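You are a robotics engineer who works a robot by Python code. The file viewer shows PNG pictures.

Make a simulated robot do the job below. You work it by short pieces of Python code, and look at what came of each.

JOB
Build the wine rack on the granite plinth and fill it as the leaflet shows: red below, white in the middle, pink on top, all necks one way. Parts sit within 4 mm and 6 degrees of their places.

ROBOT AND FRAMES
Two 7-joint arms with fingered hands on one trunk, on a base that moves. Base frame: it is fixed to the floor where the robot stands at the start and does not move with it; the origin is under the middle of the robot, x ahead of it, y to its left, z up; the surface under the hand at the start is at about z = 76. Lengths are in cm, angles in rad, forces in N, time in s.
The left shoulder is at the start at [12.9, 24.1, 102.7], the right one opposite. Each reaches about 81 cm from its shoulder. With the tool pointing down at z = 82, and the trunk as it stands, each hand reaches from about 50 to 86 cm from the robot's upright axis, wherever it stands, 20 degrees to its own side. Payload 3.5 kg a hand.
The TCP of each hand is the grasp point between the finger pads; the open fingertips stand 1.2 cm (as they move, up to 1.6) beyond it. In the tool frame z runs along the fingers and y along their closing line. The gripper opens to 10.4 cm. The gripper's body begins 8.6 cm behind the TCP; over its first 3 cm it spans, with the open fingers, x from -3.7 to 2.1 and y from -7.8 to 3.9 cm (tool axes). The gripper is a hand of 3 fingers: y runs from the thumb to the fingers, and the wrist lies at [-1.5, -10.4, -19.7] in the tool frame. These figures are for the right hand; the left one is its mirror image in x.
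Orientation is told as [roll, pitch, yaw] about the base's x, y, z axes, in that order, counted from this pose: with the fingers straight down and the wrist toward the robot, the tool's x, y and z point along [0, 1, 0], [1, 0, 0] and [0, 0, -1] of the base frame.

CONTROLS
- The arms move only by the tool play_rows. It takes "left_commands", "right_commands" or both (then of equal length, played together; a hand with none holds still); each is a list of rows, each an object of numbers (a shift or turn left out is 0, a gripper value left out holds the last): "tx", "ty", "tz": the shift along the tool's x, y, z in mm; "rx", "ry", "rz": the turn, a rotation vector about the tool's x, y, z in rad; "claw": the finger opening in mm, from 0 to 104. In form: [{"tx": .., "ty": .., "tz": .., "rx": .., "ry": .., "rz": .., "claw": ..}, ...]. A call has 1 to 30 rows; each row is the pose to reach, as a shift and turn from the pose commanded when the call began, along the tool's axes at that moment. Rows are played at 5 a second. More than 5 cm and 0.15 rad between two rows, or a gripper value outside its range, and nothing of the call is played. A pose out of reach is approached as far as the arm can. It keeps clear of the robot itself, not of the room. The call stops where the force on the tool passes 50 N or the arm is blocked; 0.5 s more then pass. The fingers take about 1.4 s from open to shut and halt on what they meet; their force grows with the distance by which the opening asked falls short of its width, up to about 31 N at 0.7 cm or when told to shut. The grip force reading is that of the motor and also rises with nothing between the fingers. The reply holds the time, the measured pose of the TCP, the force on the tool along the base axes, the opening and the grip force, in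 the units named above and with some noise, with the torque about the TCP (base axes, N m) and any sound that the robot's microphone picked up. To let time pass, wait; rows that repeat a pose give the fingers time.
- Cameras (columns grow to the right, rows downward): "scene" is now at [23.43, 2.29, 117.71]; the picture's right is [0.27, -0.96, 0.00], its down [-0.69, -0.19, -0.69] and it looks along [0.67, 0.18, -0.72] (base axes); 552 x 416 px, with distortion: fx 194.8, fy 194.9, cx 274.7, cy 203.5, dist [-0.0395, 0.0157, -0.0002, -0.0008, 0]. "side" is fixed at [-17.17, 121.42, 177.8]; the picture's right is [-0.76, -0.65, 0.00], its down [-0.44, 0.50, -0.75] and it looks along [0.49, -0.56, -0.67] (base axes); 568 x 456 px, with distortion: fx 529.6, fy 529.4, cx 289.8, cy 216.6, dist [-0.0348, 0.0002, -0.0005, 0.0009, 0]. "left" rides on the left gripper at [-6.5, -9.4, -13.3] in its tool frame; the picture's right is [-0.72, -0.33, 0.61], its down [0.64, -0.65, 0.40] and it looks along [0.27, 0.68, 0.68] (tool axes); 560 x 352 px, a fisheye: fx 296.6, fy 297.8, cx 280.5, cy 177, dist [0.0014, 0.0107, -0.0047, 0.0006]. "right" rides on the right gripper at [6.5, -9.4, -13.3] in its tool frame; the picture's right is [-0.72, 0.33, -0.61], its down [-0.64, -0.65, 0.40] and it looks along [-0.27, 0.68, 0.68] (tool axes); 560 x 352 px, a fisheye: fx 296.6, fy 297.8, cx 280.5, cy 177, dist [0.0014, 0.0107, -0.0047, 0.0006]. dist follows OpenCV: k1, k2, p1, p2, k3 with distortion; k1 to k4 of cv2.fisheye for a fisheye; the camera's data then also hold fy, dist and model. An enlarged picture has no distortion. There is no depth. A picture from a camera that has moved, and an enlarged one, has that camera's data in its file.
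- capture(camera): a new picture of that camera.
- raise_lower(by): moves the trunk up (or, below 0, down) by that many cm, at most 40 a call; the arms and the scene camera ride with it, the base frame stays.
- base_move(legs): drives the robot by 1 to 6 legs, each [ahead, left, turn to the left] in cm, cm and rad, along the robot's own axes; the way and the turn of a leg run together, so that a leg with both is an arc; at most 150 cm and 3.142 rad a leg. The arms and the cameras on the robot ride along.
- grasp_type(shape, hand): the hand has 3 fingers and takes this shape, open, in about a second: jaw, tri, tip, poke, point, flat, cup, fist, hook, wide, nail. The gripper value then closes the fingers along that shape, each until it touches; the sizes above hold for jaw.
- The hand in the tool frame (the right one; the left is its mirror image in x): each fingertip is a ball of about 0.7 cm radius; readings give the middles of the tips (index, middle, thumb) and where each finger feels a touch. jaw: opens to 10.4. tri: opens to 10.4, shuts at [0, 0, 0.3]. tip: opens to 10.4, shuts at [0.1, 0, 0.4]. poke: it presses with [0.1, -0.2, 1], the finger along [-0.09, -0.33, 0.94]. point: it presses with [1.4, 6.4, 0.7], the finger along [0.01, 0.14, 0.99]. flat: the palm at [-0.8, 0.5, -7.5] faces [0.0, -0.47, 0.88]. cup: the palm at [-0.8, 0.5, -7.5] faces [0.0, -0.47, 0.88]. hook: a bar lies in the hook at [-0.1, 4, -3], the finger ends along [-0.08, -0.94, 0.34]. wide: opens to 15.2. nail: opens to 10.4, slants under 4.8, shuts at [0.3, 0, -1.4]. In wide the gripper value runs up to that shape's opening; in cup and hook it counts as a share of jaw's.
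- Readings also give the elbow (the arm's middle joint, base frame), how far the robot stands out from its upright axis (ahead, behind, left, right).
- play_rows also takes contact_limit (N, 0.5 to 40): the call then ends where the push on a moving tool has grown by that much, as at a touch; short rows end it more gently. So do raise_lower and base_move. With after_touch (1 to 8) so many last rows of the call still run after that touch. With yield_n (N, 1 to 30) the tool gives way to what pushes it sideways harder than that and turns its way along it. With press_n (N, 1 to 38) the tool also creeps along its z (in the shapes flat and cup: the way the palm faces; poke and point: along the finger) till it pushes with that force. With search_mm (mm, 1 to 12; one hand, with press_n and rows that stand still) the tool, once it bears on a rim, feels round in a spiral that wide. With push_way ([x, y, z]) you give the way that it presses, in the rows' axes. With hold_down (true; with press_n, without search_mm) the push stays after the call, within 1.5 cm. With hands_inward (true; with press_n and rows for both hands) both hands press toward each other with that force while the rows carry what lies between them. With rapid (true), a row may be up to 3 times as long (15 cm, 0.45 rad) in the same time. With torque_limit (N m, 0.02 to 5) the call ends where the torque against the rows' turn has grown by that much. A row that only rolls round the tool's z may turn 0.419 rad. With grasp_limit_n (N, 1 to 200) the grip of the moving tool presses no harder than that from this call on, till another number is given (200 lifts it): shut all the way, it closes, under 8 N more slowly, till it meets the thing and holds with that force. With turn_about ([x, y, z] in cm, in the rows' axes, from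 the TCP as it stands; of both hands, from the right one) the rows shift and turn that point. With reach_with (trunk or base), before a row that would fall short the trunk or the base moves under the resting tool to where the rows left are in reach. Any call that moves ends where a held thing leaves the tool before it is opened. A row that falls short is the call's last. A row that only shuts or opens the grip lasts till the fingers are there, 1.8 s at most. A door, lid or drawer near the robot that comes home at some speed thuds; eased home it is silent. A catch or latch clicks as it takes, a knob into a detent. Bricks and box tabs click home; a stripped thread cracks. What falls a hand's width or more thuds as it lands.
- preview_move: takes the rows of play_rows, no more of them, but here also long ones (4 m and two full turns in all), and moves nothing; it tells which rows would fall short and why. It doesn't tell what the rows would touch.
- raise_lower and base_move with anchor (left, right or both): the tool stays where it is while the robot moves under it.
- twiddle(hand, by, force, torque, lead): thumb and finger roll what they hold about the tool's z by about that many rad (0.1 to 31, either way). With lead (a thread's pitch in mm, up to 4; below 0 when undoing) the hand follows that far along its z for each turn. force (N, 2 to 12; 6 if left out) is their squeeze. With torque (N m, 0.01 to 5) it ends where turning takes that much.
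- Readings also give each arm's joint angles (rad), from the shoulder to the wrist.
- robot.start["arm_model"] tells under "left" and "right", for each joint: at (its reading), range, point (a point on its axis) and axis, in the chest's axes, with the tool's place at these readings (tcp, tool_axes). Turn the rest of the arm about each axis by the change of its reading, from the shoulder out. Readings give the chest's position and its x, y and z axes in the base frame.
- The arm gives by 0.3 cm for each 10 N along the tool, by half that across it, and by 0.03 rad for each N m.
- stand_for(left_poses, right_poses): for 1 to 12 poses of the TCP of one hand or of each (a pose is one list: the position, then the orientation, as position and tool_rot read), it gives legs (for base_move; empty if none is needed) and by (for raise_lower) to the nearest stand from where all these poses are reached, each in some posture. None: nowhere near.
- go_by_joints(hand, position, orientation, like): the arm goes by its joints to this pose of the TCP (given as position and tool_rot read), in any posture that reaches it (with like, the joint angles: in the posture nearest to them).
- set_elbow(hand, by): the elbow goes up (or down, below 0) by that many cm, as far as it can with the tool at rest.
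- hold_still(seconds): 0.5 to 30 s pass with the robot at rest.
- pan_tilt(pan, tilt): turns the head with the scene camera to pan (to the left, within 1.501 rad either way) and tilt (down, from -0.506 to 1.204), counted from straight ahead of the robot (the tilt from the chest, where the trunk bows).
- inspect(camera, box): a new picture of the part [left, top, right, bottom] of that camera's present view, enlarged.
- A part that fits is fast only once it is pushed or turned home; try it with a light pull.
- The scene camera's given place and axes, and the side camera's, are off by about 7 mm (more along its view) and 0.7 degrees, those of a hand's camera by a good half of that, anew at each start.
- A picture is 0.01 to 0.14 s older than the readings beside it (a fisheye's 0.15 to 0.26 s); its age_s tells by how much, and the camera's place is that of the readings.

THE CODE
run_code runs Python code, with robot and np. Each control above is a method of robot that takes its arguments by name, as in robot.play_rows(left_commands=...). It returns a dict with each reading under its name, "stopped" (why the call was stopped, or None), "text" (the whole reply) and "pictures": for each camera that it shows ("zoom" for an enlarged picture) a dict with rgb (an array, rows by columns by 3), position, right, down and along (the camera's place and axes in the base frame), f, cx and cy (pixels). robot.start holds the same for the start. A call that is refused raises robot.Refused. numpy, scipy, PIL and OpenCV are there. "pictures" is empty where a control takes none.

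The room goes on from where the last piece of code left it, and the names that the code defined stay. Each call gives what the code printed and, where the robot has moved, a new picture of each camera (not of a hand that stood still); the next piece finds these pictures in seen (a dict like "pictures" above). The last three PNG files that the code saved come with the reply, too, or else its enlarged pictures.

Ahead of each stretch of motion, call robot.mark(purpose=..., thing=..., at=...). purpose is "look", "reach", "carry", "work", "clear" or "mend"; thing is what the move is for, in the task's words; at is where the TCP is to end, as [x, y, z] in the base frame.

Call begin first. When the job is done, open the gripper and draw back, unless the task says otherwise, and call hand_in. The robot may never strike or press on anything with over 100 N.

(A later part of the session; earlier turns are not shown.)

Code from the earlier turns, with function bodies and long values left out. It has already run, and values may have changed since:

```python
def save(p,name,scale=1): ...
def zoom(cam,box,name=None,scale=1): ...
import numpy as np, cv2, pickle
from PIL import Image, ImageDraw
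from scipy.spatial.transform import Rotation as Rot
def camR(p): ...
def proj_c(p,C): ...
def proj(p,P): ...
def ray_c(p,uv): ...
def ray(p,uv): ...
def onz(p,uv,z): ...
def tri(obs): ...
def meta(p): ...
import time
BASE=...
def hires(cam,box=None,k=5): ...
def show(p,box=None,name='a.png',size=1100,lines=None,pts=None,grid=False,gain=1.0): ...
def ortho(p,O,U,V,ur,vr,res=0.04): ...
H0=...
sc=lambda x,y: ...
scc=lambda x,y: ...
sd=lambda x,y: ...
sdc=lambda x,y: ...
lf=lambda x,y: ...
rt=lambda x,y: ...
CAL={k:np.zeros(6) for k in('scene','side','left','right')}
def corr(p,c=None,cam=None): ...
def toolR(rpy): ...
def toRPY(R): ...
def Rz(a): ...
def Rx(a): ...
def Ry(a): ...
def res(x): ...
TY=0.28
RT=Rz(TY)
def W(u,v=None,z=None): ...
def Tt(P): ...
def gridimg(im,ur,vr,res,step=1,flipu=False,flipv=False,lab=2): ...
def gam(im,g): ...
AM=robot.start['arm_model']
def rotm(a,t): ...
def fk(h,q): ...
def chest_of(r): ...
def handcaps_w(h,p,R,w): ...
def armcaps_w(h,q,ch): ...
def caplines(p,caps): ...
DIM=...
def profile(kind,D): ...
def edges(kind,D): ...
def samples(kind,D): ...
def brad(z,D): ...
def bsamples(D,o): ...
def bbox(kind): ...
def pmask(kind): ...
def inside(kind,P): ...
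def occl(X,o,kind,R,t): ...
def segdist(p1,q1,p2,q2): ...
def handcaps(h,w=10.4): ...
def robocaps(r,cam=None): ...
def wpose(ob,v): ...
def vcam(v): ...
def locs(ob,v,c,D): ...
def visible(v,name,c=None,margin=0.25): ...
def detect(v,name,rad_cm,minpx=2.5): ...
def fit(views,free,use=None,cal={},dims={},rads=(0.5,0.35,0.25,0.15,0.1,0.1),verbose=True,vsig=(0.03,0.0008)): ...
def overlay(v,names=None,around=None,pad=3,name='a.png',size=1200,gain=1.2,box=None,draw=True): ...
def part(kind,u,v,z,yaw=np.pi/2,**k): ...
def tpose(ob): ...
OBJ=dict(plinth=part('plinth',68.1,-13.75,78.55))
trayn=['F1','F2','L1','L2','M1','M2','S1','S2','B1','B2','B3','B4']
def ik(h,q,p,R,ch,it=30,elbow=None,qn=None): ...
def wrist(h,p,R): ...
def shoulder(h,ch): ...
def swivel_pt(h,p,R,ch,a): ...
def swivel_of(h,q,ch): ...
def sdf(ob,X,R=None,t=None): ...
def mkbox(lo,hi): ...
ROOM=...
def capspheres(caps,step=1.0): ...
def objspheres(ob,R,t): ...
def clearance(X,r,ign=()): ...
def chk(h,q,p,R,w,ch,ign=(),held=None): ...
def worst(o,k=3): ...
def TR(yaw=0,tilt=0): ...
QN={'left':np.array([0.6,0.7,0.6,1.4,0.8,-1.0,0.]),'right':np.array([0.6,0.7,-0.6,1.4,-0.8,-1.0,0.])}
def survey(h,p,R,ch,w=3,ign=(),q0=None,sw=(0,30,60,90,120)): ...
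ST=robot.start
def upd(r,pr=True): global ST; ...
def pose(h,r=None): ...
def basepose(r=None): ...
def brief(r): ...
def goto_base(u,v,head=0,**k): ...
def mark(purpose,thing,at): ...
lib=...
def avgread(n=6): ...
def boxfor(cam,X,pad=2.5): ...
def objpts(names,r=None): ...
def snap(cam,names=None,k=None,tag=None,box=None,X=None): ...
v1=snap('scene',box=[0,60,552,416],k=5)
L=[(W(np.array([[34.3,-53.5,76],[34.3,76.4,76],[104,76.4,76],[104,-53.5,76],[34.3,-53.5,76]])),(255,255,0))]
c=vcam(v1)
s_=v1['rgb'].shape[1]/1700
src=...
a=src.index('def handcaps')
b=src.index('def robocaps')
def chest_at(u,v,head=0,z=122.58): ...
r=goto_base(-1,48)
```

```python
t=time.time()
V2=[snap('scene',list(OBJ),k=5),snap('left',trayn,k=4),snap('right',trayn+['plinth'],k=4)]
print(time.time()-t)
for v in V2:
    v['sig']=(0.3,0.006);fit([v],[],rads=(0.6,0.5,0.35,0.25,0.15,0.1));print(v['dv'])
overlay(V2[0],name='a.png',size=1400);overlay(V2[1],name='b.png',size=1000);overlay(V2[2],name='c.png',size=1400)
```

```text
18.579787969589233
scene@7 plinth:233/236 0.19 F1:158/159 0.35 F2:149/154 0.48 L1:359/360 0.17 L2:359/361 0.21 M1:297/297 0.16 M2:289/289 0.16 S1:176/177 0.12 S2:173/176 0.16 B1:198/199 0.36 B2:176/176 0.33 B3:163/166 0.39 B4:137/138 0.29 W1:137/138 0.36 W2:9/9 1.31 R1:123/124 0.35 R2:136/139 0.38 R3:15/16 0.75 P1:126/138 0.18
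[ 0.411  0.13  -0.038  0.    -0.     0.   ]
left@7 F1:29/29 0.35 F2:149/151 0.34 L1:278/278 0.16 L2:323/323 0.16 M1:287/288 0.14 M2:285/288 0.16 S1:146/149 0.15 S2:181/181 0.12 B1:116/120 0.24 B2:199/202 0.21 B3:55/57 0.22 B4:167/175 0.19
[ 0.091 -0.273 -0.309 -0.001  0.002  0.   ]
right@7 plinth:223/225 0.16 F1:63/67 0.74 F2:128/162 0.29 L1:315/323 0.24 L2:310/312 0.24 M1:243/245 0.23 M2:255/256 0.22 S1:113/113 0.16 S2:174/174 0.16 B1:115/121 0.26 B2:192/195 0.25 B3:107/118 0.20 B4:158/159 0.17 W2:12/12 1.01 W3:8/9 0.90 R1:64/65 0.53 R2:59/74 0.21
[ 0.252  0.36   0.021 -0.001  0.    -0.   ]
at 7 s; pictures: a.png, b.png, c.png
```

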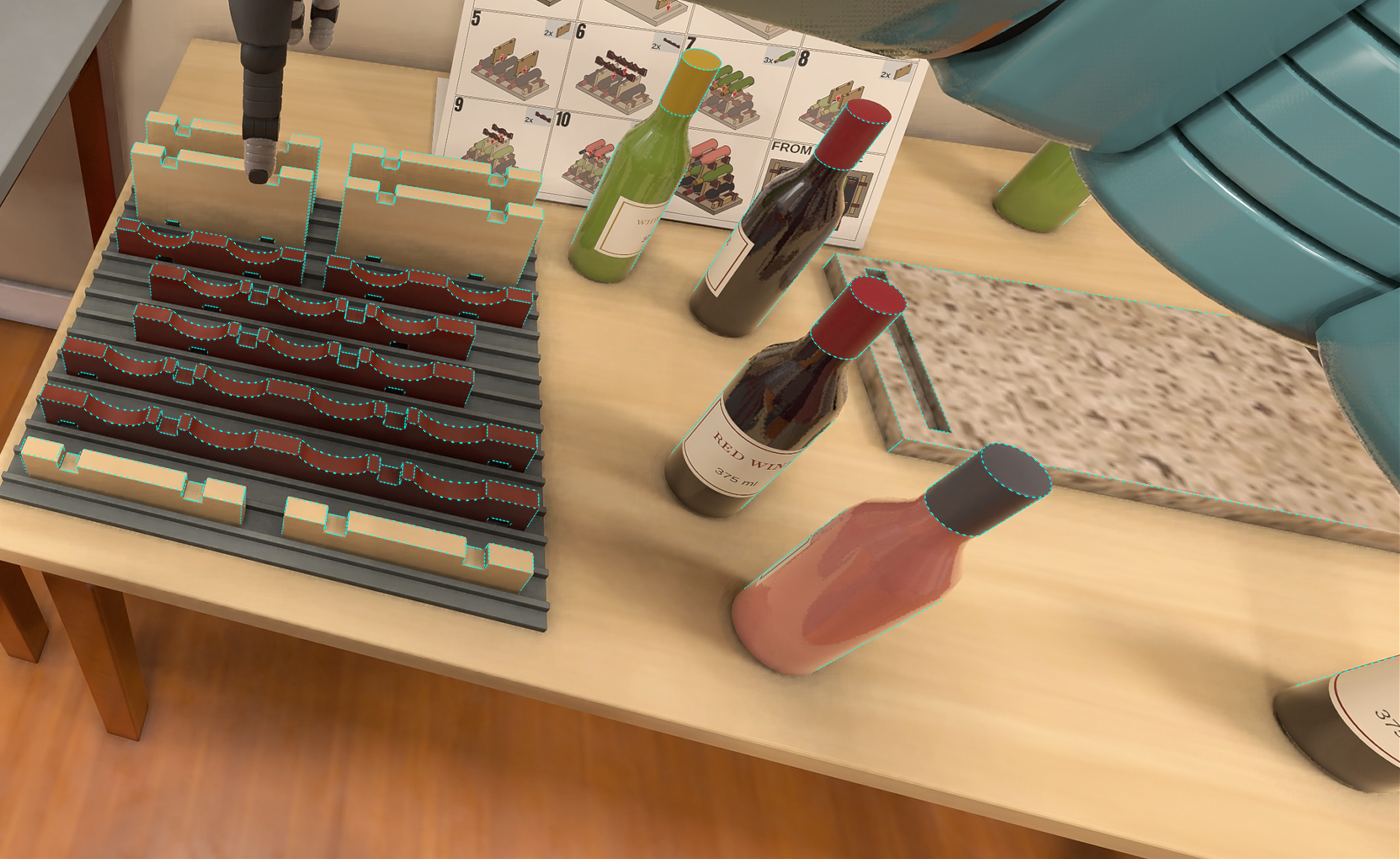

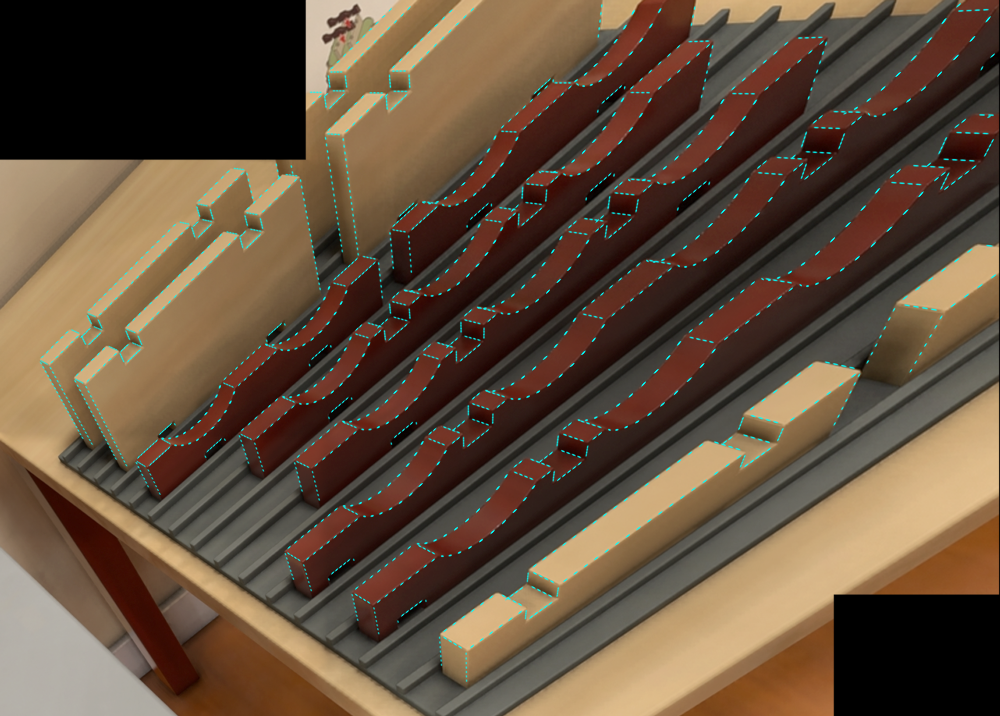

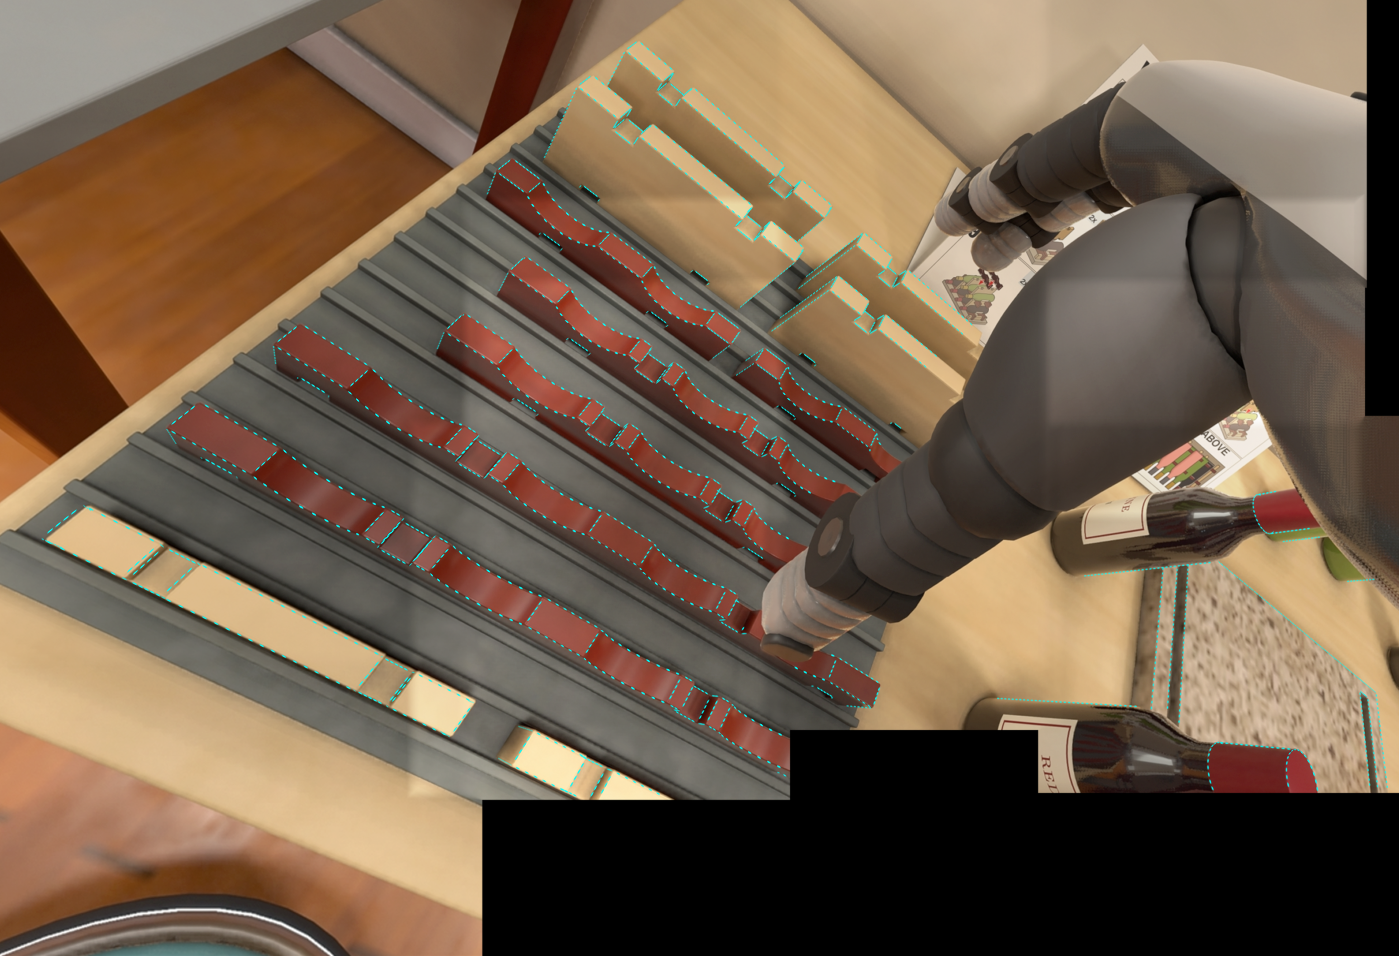

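```python
src=open('lib4.py').read().replace("    for rad in rads:\n        DT=","    for cm in cal: x[blocks[('c',cm)]]=CAL[cm]\n    for rad in rads:\n        DT=");open('lib4.py','w').write(src)
a=src.index('def fit');b=src.index('def overlay');exec(src[a:b])
VIEWS=list(H0.values())+[v1]+V2
for v in VIEWS: v['sig']=(0.03,0.0008) if v['cam']!='side' else (0.003,0.0001)
free=[(o,[.5,.5,.3,1e-6,1e-6,1e-6 if o['kind']=='bottle' else 0.01]) for o in OBJ.values()]
CS={'scene':(0.5,0.008),'side':(0.5,0.008),'left':(0.3,0.005),'right':(0.3,0.005)}
fit(VIEWS,free,cal=CS,dims={k:0.3 for k in DIM if k not in('gd','PH')},rads=(0.2,0.2,0.15,0.15,0.1,0.1),verbose=False)
print({k:round(v,3) for k,v in DIM.items()});print(CAL)
for v in VIEWS: print(v['tag'],v['dv'][:3],v['dv'][3:]*1000)
for n,o in OBJ.items(): print(n,tpose(o))
```

```text
{'t': 1.376, 'Lf': 16.986, 'Hf': 4.3, 'Hr': 4.091, 'Hb': 9.749, 'a': 4.802, 'nw': 1.513, 'nd': 1.214, 'p': 8.504, 'nwr': 1.645, 'ndr': 1.192, 'LL': 37.922, 'LM': 28.412, 'LS': 17.926, 'cw': 2.573, 'cd': 1.462, 'PL': 39.943, 'PW': 19.939, 'PH': 2.4, 'gl': 17.148, 'gw': 1.675, 'gd': 1.2, 'br': 2.888, 'cr': 1.393, 'bh': 23.911, 'ch': 4.494}
{'scene': array([ 0.17 , -0.103,  0.189,  0.003,  0.007,  0.015]), 'side': array([-0.485,  0.195, -0.605, -0.001,  0.003, -0.01 ]), 'left': array([ 0.043, -0.131, -0.831,  0.   , -0.006, -0.002]), 'right': array([-0.159,  0.452, -0.039,  0.007, -0.008,  0.003])}
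scene0 [-0.005 -0.    -0.003] [-0.454  0.184  0.013]
side0 [-0.  0. -0.] [-0.     0.001 -0.001]
left0 [0.037 0.015 0.046] [-0.066 -0.015  0.247]
right0 [ 0.001 -0.018 -0.005] [ 0.893 -0.225  0.049]
scene@4 [-0.011  0.013 -0.01 ] [ 0.082 -0.029  0.065]
scene@7 [ 0.017 -0.013  0.014] [ 0.4   -0.082  0.067]
left@7 [-0.037 -0.017 -0.055] [ 0.068 -0.129 -0.297]
right@7 [-0.002  0.023  0.005] [-0.722  0.032  0.027]
plinth [ 68.109 -13.922  78.225  -0.     -0.     90.048]
F1 [39.977 43.884 76.545 -0.    -0.    90.096]
F2 [39.919 63.897 76.564 -0.    -0.    90.032]
L1 [44.672 53.886 76.737  0.     0.    90.012]
L2 [49.374 53.885 76.734  0.     0.    90.01 ]
M1 [54.074 53.882 76.733  0.     0.    90.022]
M2 [58.774 53.879 76.738 -0.    -0.    90.02 ]
S1 [63.478 43.873 76.727 -0.    -0.    90.014]
S2 [63.477 63.88  76.727 -0.    -0.    90.05 ]
B1 [68.171 43.88  76.693 -0.    -0.    89.995]
B2 [68.157 63.883 76.7   -0.    -0.    90.029]
B3 [72.862 43.877 76.687 -0.     0.    89.933]
B4 [72.86  63.882 76.687 -0.    -0.    89.997]
W1 [ 73.854  27.156  76.028  -0.     -0.    -16.043]
W2 [ 91.083 -16.125  75.987  -0.     -0.    -16.043]
W3 [ 93.639 -31.172  76.005   0.     -0.    -16.043]
R1 [ 69.971  16.561  76.      0.     -0.    -16.043]
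R2 [ 51.695  21.013  76.029  -0.      0.    -16.043]
R3 [ 42.852 -15.203  76.075   0.      0.    -16.043]
R4 [ 85.618 -45.651  76.01   -0.     -0.    -16.043]
P1 [ 41.415  17.833  76.04    0.     -0.    -16.043]
P2 [ 46.139 -43.026  76.058  -0.      0.    -16.043]
at 7 s; pictures: none, as the robot has not moved
```

```python
lib=r'''
from scipy.spatial.transform import Slerp
from scipy.ndimage import gaussian_filter1d
def dense(wps,blend=4.0,kr=30.):
    """wps: [(p,R,claw)] -> dense, corner-rounded path"""
    P=[];Q=[];Cw=[];S=[0.]
    for (p0,Ra,c0),(p1,Rb,c1) in zip(wps[:-1],wps[1:]):
        rv=Rot.from_matrix(Ra.T@Rb).as_rotvec();L=max(np.linalg.norm(p1-p0),kr*np.linalg.norm(rv),abs(c1-c0)*0.8,0.05);n=max(2,int(L/0.05));s=np.arange(n)/n
        P.append(p0+(p1-p0)*s[:,None]);Q.append((Rot.from_matrix(Ra)*Rot.from_rotvec(s[:,None]*rv)).as_quat());Cw.append(c0+(c1-c0)*s)
    P=np.vstack(P+[wps[-1][0][None]]);Q=np.vstack(Q+[Rot.from_matrix(wps[-1][1]).as_quat()[None]]);Cw=np.r_[np.concatenate(Cw),wps[-1][2]]
    sg=np.cumprod(np.r_[1,np.sign((Q[1:]*Q[:-1]).sum(1))]);Q=Q*sg[:,None];A=np.c_[P,Q]
    if blend>0 and len(wps)>2:
        m=min(len(A)-1,int(blend/0.05));B=np.vstack([2*A[0]-A[m:0:-1],A,2*A[-1]-A[-2:-m-2:-1]]);k=np.hanning(2*m+1);k/=k.sum()
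        A=np.stack([np.convolve(B[:,i],k,'valid') for i in range(7)],1)
    return A[:,:3],Rot.from_quat(A[:,3:]),Cw
def timing(P,Q,Cw,v=4.0,w=0.13,acc=1.3,vend=None):
    d=np.maximum(np.linalg.norm(np.diff(P,axis=0),axis=1),(Q[:-1].inv()*Q[1:]).magnitude()*v/w);d=np.maximum(np.maximum(d,np.abs(np.diff(Cw))*v/2.0),1e-6);s=np.r_[0,np.cumsum(d)];m=(s[1:]+s[:-1])/2
    sp=np.minimum(v,np.minimum(np.sqrt(2*acc*m+0.05),np.sqrt(2*(vend or acc)*(s[-1]-m)+0.05)));return np.r_[0,np.cumsum(d/sp)]
def plan(paths,blend=4.0,v=4.0,w=0.13,acc=1.3,vend=None,n=None,start=None,span={}):
    D={}
    for h,wp in paths.items():
        p,R=start[h][:2] if start and h in start else pose(h);c=start[h][2] if start and h in start else CLAW[h];L=[(p,R,c)]
        for x in wp: L.append((np.asarray(x[0],float),L[-1][1] if len(x)<2 or x[1] is None else x[1],L[-1][2] if len(x)<3 or x[2] is None else x[2]))
        d=dense(L,blend);D[h]=d+(timing(*d,v,w,acc,vend),)
    N=n or int(np.ceil(max(d[3][-1]/(span.get(h,(0,1))[1]-span.get(h,(0,1))[0]) for h,d in D.items())));out={}
    for h,(P,Q,Cw,T) in D.items():
        a,b=span.get(h,(0,1));f=np.interp(np.clip((np.arange(1,N+1)/N-a)/(b-a),0,1)*T[-1],T,np.arange(len(T)));i=np.minimum(f.astype(int),len(T)-2);e=f-i
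        Rr=Q[i]*Rot.from_rotvec(e[:,None]*(Q[i].inv()*Q[i+1]).as_rotvec())
        out[h]=[(P[j]+(P[j+1]-P[j])*x,r,Cw[j]+(Cw[j+1]-Cw[j])*x) for j,x,r in zip(i,e,Rr.as_matrix())]
    return out
def torows(h,seq,ref=None):
    p0,Ra=ref or pose(h);rows=[]
    for p,R,c in seq:
        d=Ra.T@(p-p0)*10;rv=Rot.from_matrix(Ra.T@R).as_rotvec();row=dict(zip(('tx','ty','tz','rx','ry','rz'),[round(float(x),2) for x in d]+[round(float(x),5) for x in rv]))
        if abs(c-CLAW[h])>1e-6 or any('claw' in r for r in rows): row['claw']=round(float(np.clip(c*10,0,104)),1)
        rows.append(row)
    return rows
def heldof(h):
    for o in OBJ.values():
        if o.get('hand')==h: return o
def simulate(pl,ign=(),ch=None,q0=None,pr=True,every=1,others=None):
    ch=ch or chest_of(ST);q={h:np.array((q0 or {}).get(h,ST[h+'_joint angles'])) for h in('left','right')};N=len(next(iter(pl.values())));mn={};er={h:0 for h in pl};qs={h:[] for h in pl}
    for i in range(N):
        S={}
        for h in('left','right'):
            if h in pl:
                p,R,c=pl[h][i];q[h],e=ik(h,q[h],p,R,ch);er[h]=max(er[h],e);qs[h].append(q[h])
            else:
                t,Rt=fk(h,q[h])[:2];p,R,c=ch[0]+ch[1]@t,ch[1]@Rt,CLAW[h]
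            ho=heldof(h)
            if ho is not None: c=5.6 if ho['kind']=='bottle' else 1.3
            if h in pl and (i%every==0 or i==N-1):
                for k,d in chk(h,q[h],p,R,c,ch,ign,ho).items():
                    kk=(h[0]+'.'+k[0],k[1]);
                    if d<mn.get(kk,(99,))[0]: mn[kk]=(d,i)
            X,r,_=capspheres(handcaps_w(h,p,R,c)+armcaps_w(h,q[h],ch)[1:],2)
            if ho is not None:
                X2,r2=objspheres(ho,R@ho['R'],p+R@ho['t']);X=np.vstack([X,X2[::2]]);r=np.r_[r,r2[::2]]
            S[h]=(X,r)
            Pc=(X-ch[0])@ch[1];dd=np.maximum(np.array([-11,-16,-36])-Pc,Pc-np.array([13.5,16,6]));d=min((np.linalg.norm(np.maximum(dd,0),axis=1)-r).min(),(np.linalg.norm(Pc-[2,0,19],axis=1)-r-12).min())
            if d<mn.get((h[0],'body'),(99,))[0]: mn[(h[0],'body')]=(d,i)
        d=(np.linalg.norm(S['left'][0][:,None]-S['right'][0][None],axis=2)-S['left'][1][:,None]-S['right'][1][None]).min()
        if d<mn.get(('l','r'),(99,))[0]: mn[('l','r')]=(d,i)
    if pr:
        print('rows',N,'|',', '.join('%s-%s %.1f@%d'%(*a,*d) for a,d in sorted(mn.items(),key=lambda z:z[1][0])[:9]))
        for h in pl:
            rg=np.array(AM[h]['range']);Q=np.array(qs[h]);mg=np.minimum(Q-rg[:,0],rg[:,1]-Q).min(0)
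            print('  ',h,'ikerr %.2f'%er[h],'end',q[h].round(2),'sw %d'%np.degrees(swivel_of(h,q[h],ch)),'margin',mg.round(2),'maxstep %.2f'%(np.abs(np.diff(Q,axis=0)).max() if len(Q)>1 else 0))
    return q,mn,er
def preview(pl):
    N=len(next(iter(pl.values())));ii=np.unique(np.linspace(0,N-1,min(N,30)).round().astype(int))
    r=robot.preview_move(**{h+'_commands':torows(h,[s[i] for i in ii]) for h,s in pl.items()});print('preview:',r['text'][:600]);return r
def run(pl,pr=True,**k):
    N=len(next(iter(pl.values())));nc=int(np.ceil(N/30));cut=np.linspace(0,N,nc+1).round().astype(int);ref={h:pose(h) for h in pl}
    for a,b in zip(cut[:-1],cut[1:]):
        r=robot.play_rows(**{h+'_commands':torows(h,s[a:b],ref[h]) for h,s in pl.items()},**k);upd(r,False)
        for h,s in pl.items(): CLAW[h]=s[b-1][2];ref[h]=s[b-1][:2]
        if r['stopped']: break
    if pr:
        brief(r)
        for h,s in pl.items():
            p,R=pose(h);print('   miss',h,Tt(p-s[-1][0]).round(2),(Tt(Rot.from_matrix(R@s[-1][1].T).as_rotvec())*1000).round(1))
    extra=[l for l in r['text'].split('\n') if l.split(':')[0] not in robot.start]
    if extra: print('   note:',extra)
    return r
def grip(ws,n=1,pr=True,**k):
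    r=robot.play_rows(**{h+'_commands':[{'claw':float(w*10)}]*n for h,w in ws.items()},**k);CLAW.update(ws);upd(r,pr)
    if pr:
        for h in ws: print('   tips',h,r[h+'_fingertips'],[(k,r[k]) for k in r if 'touch' in k and h in k])
    return r
'''
open('lib8.py','w').write(lib); exec(lib)
CLAW={'left':10.4,'right':10.4}
pl=plan({'left':[(W(39.9,64.4,93),TR(),3.2),(W(39.92,64.4,85),TR(),3.2)],'right':[(W(40,43.4,96),TR(),3.2),(W(39.98,43.4,85),TR(),3.2)]})
simulate(pl);preview(pl)
```

```text
rows 13 | l-r 3.0@12, l.idx2-F2 3.3@12, r.mid2-F1 3.4@12, r.idx2-L1 3.4@12, l.idx2-L1 3.4@12, l.idx2-tray 6.6@12, r.idx2-tray 6.6@12, r.idx2-L2 6.7@12, l.idx2-L2 6.7@12
   left ikerr 2.60 end [-1.15  2.57  0.54  2.27  0.38 -0.95  2.26] sw 132 margin [0.   0.   1.55 0.   1.59 0.53 0.74] maxstep 0.39
   right ikerr 0.01 end [ 1.32  0.42 -1.85  2.06  0.43 -1.51  1.82] sw 87 margin [1.21 0.43 0.71 0.3  1.86 0.31 1.18] maxstep 0.12
preview: left hand would fall short: row 5, 6, 7, 8, 9, 11, 12, 13 (row 5: joint 4 at its end (1 is at the shoulder); short by 2.0 cm and 0.0 rad; another posture of the arm reaches the last pose; with reach_with the robot looks for a place from which the rows are in reach)
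left fingertips at the last pose, as now bent (base frame): [[26.2, 74.0, 84.8], [25.9, 75.6, 84.7], [14.8, 71.3, 84.9]]
right fingertips at the last pose, as now bent (base frame): [[31.8, 54.9, 84.7], [32.4, 53.3, 84.6], [20.7, 51.1, 84.8]]
at 7 s; pictures: scene, side
```

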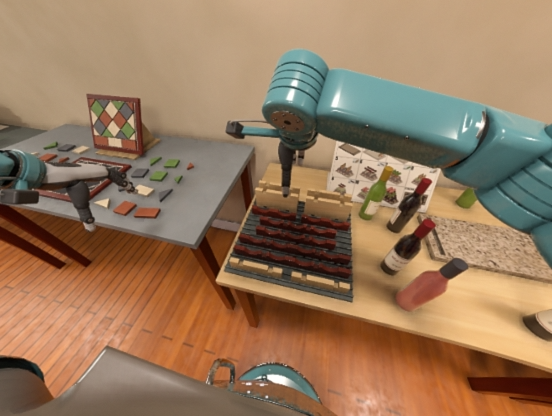

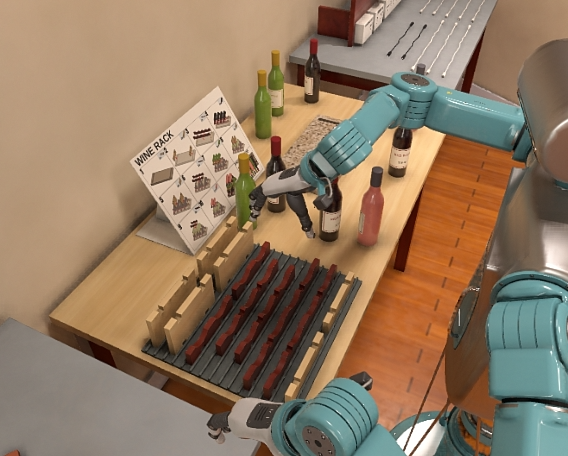

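```python
for via in([(48,82,98),(44,66,92)],[(46,86,94),(43,67,90)],[(52,82,97),(46,66,92)]):
    pl=plan({'left':[(W(*via[0]),TR(),7),(W(*via[1]),TR(),3.2),(W(39.92,64.4,85),TR(),3.2)],'right':[(W(41,44,96),TR(),3.2),(W(39.98,43.4,85),TR(),3.2)]},blend=6)
    simulate(pl);r=preview(pl)
print({k:v for k,v in r.items() if k not in('pictures','text')})
Image.new('RGB',(8,8)).save('a.png')
```

```text
rows 14 | l-r 3.0@13, l.idx2-F2 3.3@13, r.mid2-F1 3.4@13, r.idx2-L1 3.4@13, l.idx2-L1 3.4@13, l.th3-F2 4.0@12, r.th3-F1 5.1@11, l.idx2-tray 6.6@13, r.idx2-tray 6.6@13
   left ikerr 2.60 end [-1.15  2.57  0.54  2.27  0.38 -0.95  2.26] sw 132 margin [0.   0.   1.56 0.21 1.59 0.54 0.74] maxstep 0.28
   right ikerr 0.01 end [ 1.32  0.42 -1.85  2.06  0.43 -1.51  1.82] sw 87 margin [1.2  0.43 0.71 0.34 1.86 0.32 1.18] maxstep 0.10
preview: left hand would fall short: row 12, 13, 14 (row 12: joint 1, 2 at its end (1 is at the shoulder); short by 1.8 cm and 0.0 rad; another posture of the arm reaches the last pose; with reach_with the robot looks for a place from which the rows are in reach)
left fingertips at the last pose, as now bent (base frame): [[26.2, 74.0, 84.8], [25.9, 75.6, 84.7], [14.8, 71.3, 84.9]]
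right fingertips at the last pose, as now bent (base frame): [[31.8, 54.9, 84.7], [32.4, 53.3, 84.6], [20.7, 51.1, 84.8]]
rows 14 | l-r 3.0@13, l.idx2-F2 3.3@13, r.mid2-F1 3.4@13, r.idx2-L1 3.4@13, l.idx2-L1 3.4@13, l.th3-F2 3.9@12, r.th3-F1 5.1@11, l.idx2-tray 6.6@13, r.idx2-tray 6.6@13
   left ikerr 2.60 end [-1.15  2.57  0.54  2.27  0.38 -0.95  2.26] sw 132 margin [0.   0.   1.56 0.21 1.59 0.54 0.74] maxstep 0.38
   right ikerr 0.01 end [ 1.32  0.42 -1.85  2.06  0.43 -1.51  1.82] sw 87 margin [1.2  0.43 0.71 0.34 1.86 0.32 1.18] maxstep 0.10
preview: left hand would fall short: row 12, 13, 14 (row 12: joint 1, 2 at its end (1 is at the shoulder); short by 1.2 cm and 0.0 rad; another posture of the arm reaches the last pose; with reach_with the robot looks for a place from which the rows are in reach)
left fingertips at the last pose, as now bent (base frame): [[26.2, 74.0, 84.8], [25.9, 75.6, 84.7], [14.8, 71.3, 84.9]]
right fingertips at the last pose, as now bent (base frame): [[31.8, 54.9, 84.7], [32.4, 53.3, 84.6], [20.7, 51.1, 84.8]]
rows 15 | l-r 3.0@14, l.idx2-F2 3.3@14, r.mid2-F1 3.4@14, r.idx2-L1 3.4@14, l.idx2-L1 3.4@14, l.th3-F2 3.9@13, r.th3-F1 4.9@12, l.idx2-tray 6.6@14, r.idx2-tray 6.6@14
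   left ikerr 2.60 end [-1.15  2.57  0.54  2.27  0.38 -0.95  2.26] sw 132 margin [0.   0.   1.56 0.21 1.59 0.54 0.74] maxstep 0.27
   right ikerr 0.01 end [ 1.32  0.42 -1.85  2.06  0.43 -1.51  1.82] sw 87 margin [1.2  0.43 0.71 0.34 1.86 0.32 1.18] maxstep 0.10
preview: left hand would fall short: row 13, 14, 15 (row 13: joint 1, 2 at its end (1 is at the shoulder); short by 2.4 cm and 0.0 rad; another posture of the arm reaches the last pose; with reach_with the robot looks for a place from which the rows are in reach)
left fingertips at the last pose, as now bent (base frame): [[26.2, 74.0, 84.8], [25.9, 75.6, 84.7], [14.8, 71.3, 84.9]]
right fingertips at the last pose, as now bent (base frame): [[31.8, 54.9, 84.7], [32.4, 53.3, 84.6], [20.7, 51.1, 84.8]]
{'stopped': None, 'left hand would fall short': 'row 13, 14, 15 (row 13: joint 1, 2 at its end (1 is at the shoulder); short by 2.4 cm and 0.0 rad; another posture of the arm reaches the last pose; with reach_with the robot looks for a place from which the rows are in reach)', 'left fingertips at the last pose, as now bent (base frame)': [[26.2, 74.0, 84.8], [25.9, 75.6, 84.7], [14.8, 71.3, 84.9]], 'right fingertips at the last pose, as now bent (base frame)': [[31.8, 54.9, 84.7], [32.4, 53.3, 84.6], [20.7, 51.1, 84.8]]}
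at 7 s; pictures: scene, side, a.png
```

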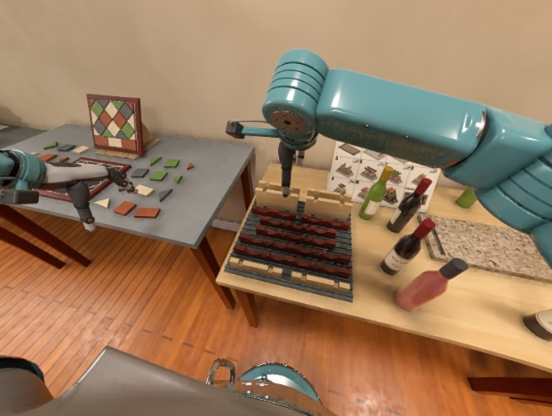

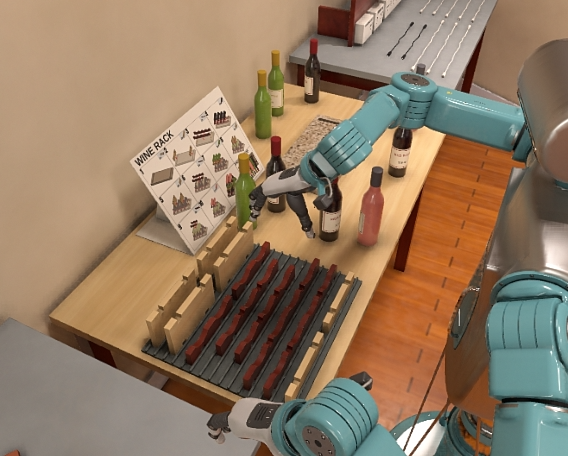

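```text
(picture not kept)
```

```python
pl=plan({'right':[(W(41,44,96),TR(),3.2),(W(39.98,43.4,85),TR(),3.2)]},blend=6)
qe,_,_=simulate(pl)
ch=chest_of(ST);pt=W(39.92,64.4,87)
for sw in(45,60,75):
    qL,e=ik('left',QN['left']*[1,1,-1,1,0,1,1],pt,TR(),ch,80,elbow=swivel_pt('left',pt,TR(),ch,np.radians(sw)));qL,e=ik('left',qL,pt,TR(),ch);print(sw,qL,e)
    for s_ in np.linspace(0,1,9):
        q=np.array(ST['left_joint angles'])*(1-s_)+qL*s_;t_,R_,_,_=fk('left',q);p=ch[0]+ch[1]@t_;R_=ch[1]@R_
        print('  ',Tt(p).round(1),np.degrees(toRPY(RT.T@R_)).round(),worst(chk('left',q,p,R_,3.2,ch),2))
```

```text
rows 11 | r.mid2-F1 3.4@10, r.idx2-L1 3.4@10, r.th3-F1 6.0@8, r.idx2-tray 6.6@10, r.idx2-L2 6.7@10, r.elbow-P1 7.3@10, r.idx2-table 7.9@10, r-body 9.3@7, r.mid2-M1 10.9@10
   right ikerr 0.01 end [ 1.32  0.42 -1.85  2.06  0.43 -1.51  1.82] sw 87 margin [1.21 0.44 0.71 0.34 1.86 0.32 1.18] maxstep 0.13
45 [ 0.414  0.613 -0.788  2.28   0.139 -1.607  0.963] 0.0013582441918657462
   [ 34.   93.9 106. ] [-0. -0. -1.] idx2-L1 32.8, idx2-tray 33.2
   [ 34.6  92.8 101.4] [-2.  3.  4.] idx2-F2 28.8, idx2-tray 28.9
   [35.4 90.6 97.3] [-3.  6.  6.] idx2-F2 24.1, idx2-tray 24.2
   [36.3 87.5 93.7] [-4.  9.  8.] idx2-tray 19.4, idx2-F2 19.5
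   [37.3 83.6 90.8] [-4. 10.  8.] idx2-F2 14.2, idx2-tray 14.8
   [38.2 79.1 88.7] [-3.  9.  8.] idx2-F2 8.9, idx2-L1 10.6
   [39.1 74.3 87.4] [-2.  8.  6.] idx2-F2 5.4, idx2-L1 5.8
   [39.7 69.3 86.9] [-1.  5.  3.] mid2-F2 4.8, mid2-L1 5.1
   [39.9 64.4 87. ] [0. 0. 0.] idx2-F2 5.2, idx2-L1 5.3
60 [ 0.65   0.752 -1.065  2.28   0.234 -1.561  1.203] 0.0013608514650039428
   [ 34.   93.9 106. ] [-0. -0. -1.] idx2-L1 32.8, idx2-tray 33.2
   [ 35.2  91.8 101.7] [-3.  3.  3.] idx2-L1 28.3, idx2-tray 28.5
   [36.4 88.8 97.8] [-5.  6.  6.] idx2-L1 23.5, idx2-tray 23.6
   [37.6 85.1 94.6] [-6.  8.  7.] idx2-L1 18.4, idx2-tray 18.8
   [38.6 80.9 92. ] [-6.  9.  7.] idx2-F2 13.2, idx2-L1 13.4
   [39.5 76.4 90. ] [-5.  9.  7.] idx2-L1 8.7, idx2-F2 8.7
   [39.9 72.  88.7] [-4.  7.  5.] mid2-F2 6.5, mid2-L1 6.6
   [40.1 67.9 87.7] [-2.  4.  3.] mid2-F2 5.7, mid2-L1 5.7
   [39.9 64.4 87. ] [0. 0. 0.] idx2-F2 5.2, idx2-L1 5.3
75 [ 0.959  0.827 -1.411  2.28   0.317 -1.494  1.439] 0.0013399593177244025
   [ 34.   93.9 106. ] [-0. -0. -1.] idx2-L1 32.8, idx2-tray 33.2
   [ 35.8  90.7 101.8] [-5.  3.  3.] idx2-L1 27.4, idx2-tray 27.9
   [37.5 86.6 98.2] [-8.  6.  5.] idx2-L1 21.8, idx2-tray 22.8
   [38.9 82.  95.4] [-10.   8.   5.] idx2-L1 16.2, idx2-F2 17.5
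   [39.9 77.1 93.1] [-10.   9.   5.] idx2-L1 11.7, idx2-F2 12.1
   [40.5 72.6 91.3] [-9.  9.  5.] mid2-L1 9.0, mid2-F2 9.2
   [40.5 68.7 89.8] [-7.  7.  4.] mid2-L1 7.5, mid2-F2 7.7
   [40.3 65.9 88.4] [-4.  4.  2.] mid2-F2 6.4, idx2-L1 6.6
   [39.9 64.4 87. ] [0. 0. 0.] idx2-F2 5.2, idx2-L1 5.3
at 7 s; pictures: none, as the robot has not moved
```

```python
p,R=pose('left')
pl=plan({'right':[(W(41,44,96),TR(),3.2),(W(39.98,43.4,86),TR(),3.2)],'left':[(W(36,88,99),TR(),3.2)]},blend=6)
qe,_,_=simulate(pl)
mark('reach','rack feet',W(40,43.4,79.8))
run(pl)
ch=chest_of(ST);pt=W(39.92,64.4,87)
qL,e=ik('left',[0.65,0.752,-1.065,2.28,0.234,-1.561,1.203],pt,TR(),ch)
mark('reach','rack feet',W(40,64.4,79.8))
r=upd(robot.go_by_joints(hand='left',position=pt.tolist(),orientation=toRPY(TR()).tolist(),like=qL.tolist()))
print(r['left_fingertips'],r['right_fingertips'])
```

```text
rows 11 | r.mid2-F1 4.3@10, r.idx2-L1 4.3@10, r.th3-F1 6.9@8, r.idx2-L2 7.2@10, r.idx2-tray 7.6@10, r.elbow-P1 7.7@10, r.idx2-table 8.9@10, r-body 9.3@7, r.mid2-M1 11.3@10
   right ikerr 0.01 end [ 1.34  0.42 -1.84  2.09  0.45 -1.52  1.81] sw 87 margin [1.21 0.44 0.73 0.34 1.86 0.32 1.19] maxstep 0.12
   left ikerr 0.01 end [-0.51  1.12  0.69  2.41  1.   -1.29  0.54] sw 71 margin [0.63 1.44 1.54 0.1  1.58 0.52 2.46] maxstep 0.05
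t=9.4 stopped=None base [-0.955 48.784 -0.016] chest [  3.26   49.008 122.66 ]
  left [35.97 88.12 99.14] [ 0.1  0.1 -0.2] w 3.03 gf 0.0 F [-0.4 -0.5 -0.2] sw 70 el [  1. 101. 112.] [-0.5   1.11  0.69  2.41  1.01 -1.3   0.53]
  right [39.95 43.45 86.  ] [-0.2  0.3 -0.2] w 3.14 gf 0.1 F [-1.2 -0.4 -0.1] sw 86 el [ 32.  15. 112.] [ 1.34  0.42 -1.83  2.09  0.46 -1.53  1.81]
   miss right [-0.03  0.05  0.  ] [-3.  5. -4.]
   miss left [-0.03  0.12  0.14] [ 1.  1. -4.]
   note: ["left joints allow a turn about the tool's z of: [3.665, -0.698]", "right joints allow a turn about the tool's z of: [1.396, -1.396]"]
t=12.4 stopped=None base [-0.955 48.784 -0.016] chest [  3.256  48.957 122.47 ]
  left [39.84 64.39 87.01] [-0.1 -0.3  0.1] w 3.18 gf 0.0 F [0.9 0.2 0. ] sw 58 el [ 19.  92. 102.] [ 0.62  0.74 -1.03  2.29  0.22 -1.57  1.18]
  right [39.94 43.45 86.  ] [-0.2  0.3 -0.2] w 3.21 gf 0.0 F [ 0.5  0.2 -0.5] sw 86 el [ 32.  15. 112.] [ 1.34  0.42 -1.83  2.09  0.46 -1.53  1.81]
[[-0.5, 2.31, 0.4], [1.09, 2.28, 0.38], [0.0, -2.36, 0.24]] [[0.6, 2.28, 0.39], [-1.17, 2.28, 0.5], [-0.03, -2.42, 0.28]]
at 12 s; pictures: scene, right, left, side
```

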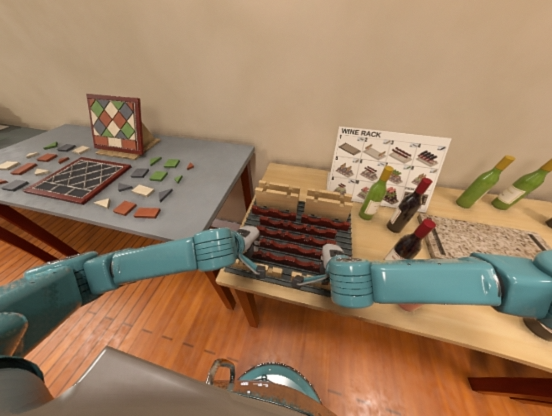

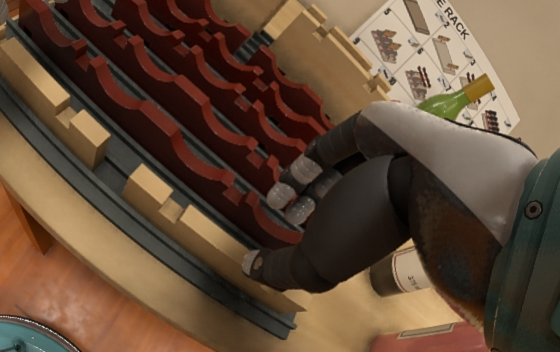

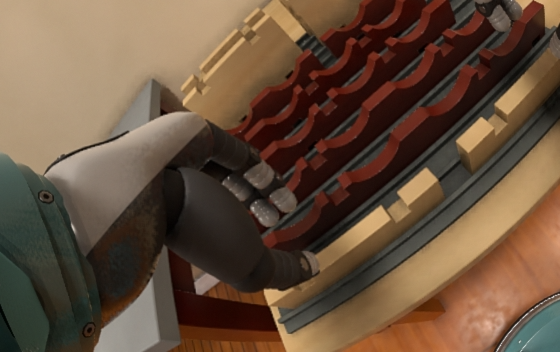

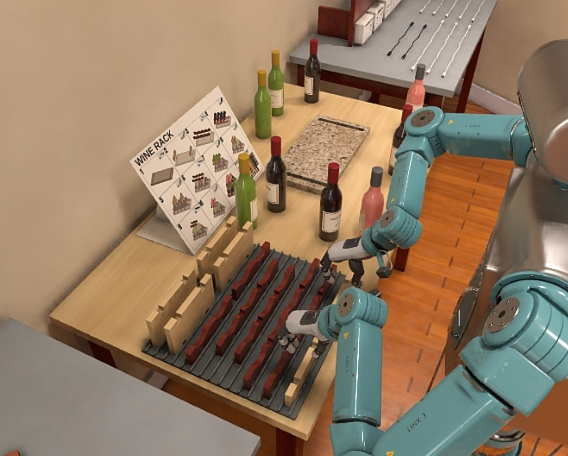

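```python
V3=[snap('left',box=[200,0,560,352],k=3),snap('right',box=[0,0,360,352],k=3),snap('side',box=[230,220,400,400],k=6)]
for v in V3:
    v['sig']=(0.15,0.003) if v['cam']!='side' else (0.003,0.0001);fit([v],[],use=trayn,rads=(0.4,0.25,0.15,0.1));print(v['dv'][:3],v['dv'][3:]*1000)
def tipcaps(r):
    C=[]
    for h in('left','right'):
        p,R=pose(h,r)
        for t_ in r[h+'_fingertips']: x=p+R@np.array(t_);C.append((x,x+[0,0,1e-3],0.7))
    return C
for v,n in zip(V3,'abc'):
    c=vcam(v);L=[(l,(255,0,0)) for l in caplines(c,tipcaps(ST))]
    show(c,name=n+'.png',size=1500,lines=L,gain=1.4)
```

```text
left@12 F1:78/103 0.25 F2:77/132 0.38 L1:189/285 0.32 L2:140/248 0.52 M1:92/276 0.49 M2:80/272 0.36 S1:38/133 0.49 S2:35/119 0.51 B1:18/60 0.33 B2:46/157 0.68 B3:5/45 0.27 B4:55/120 0.30
[0.09  0.312 0.026] [ 1.788 -2.327 -3.573]
right@12 F1:119/119 0.32 F2:122/122 0.15 L1:303/304 0.16 L2:260/262 0.08 M1:273/275 0.09 M2:256/259 0.15 S1:118/119 0.11 S2:101/101 0.15 B1:118/118 0.22 B2:42/42 0.08 B3:85/85 0.30 B4:27/33 0.03
[-0.006 -0.064  0.029] [-1.669 -1.242 -0.771]
side@12 F1:9/9 0.12 F2:85/85 0.32 L1:204/205 0.17 L2:342/346 0.17 M1:291/291 0.14 M2:236/237 0.13 S1:180/181 0.12 S2:8/8 0.11 B1:95/95 0.25 B3:13/13 0.21
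[ 0.  0. -0.] [-0.058  0.017 -0.022]
at 12 s; pictures: a.png, b.png, c.png
```

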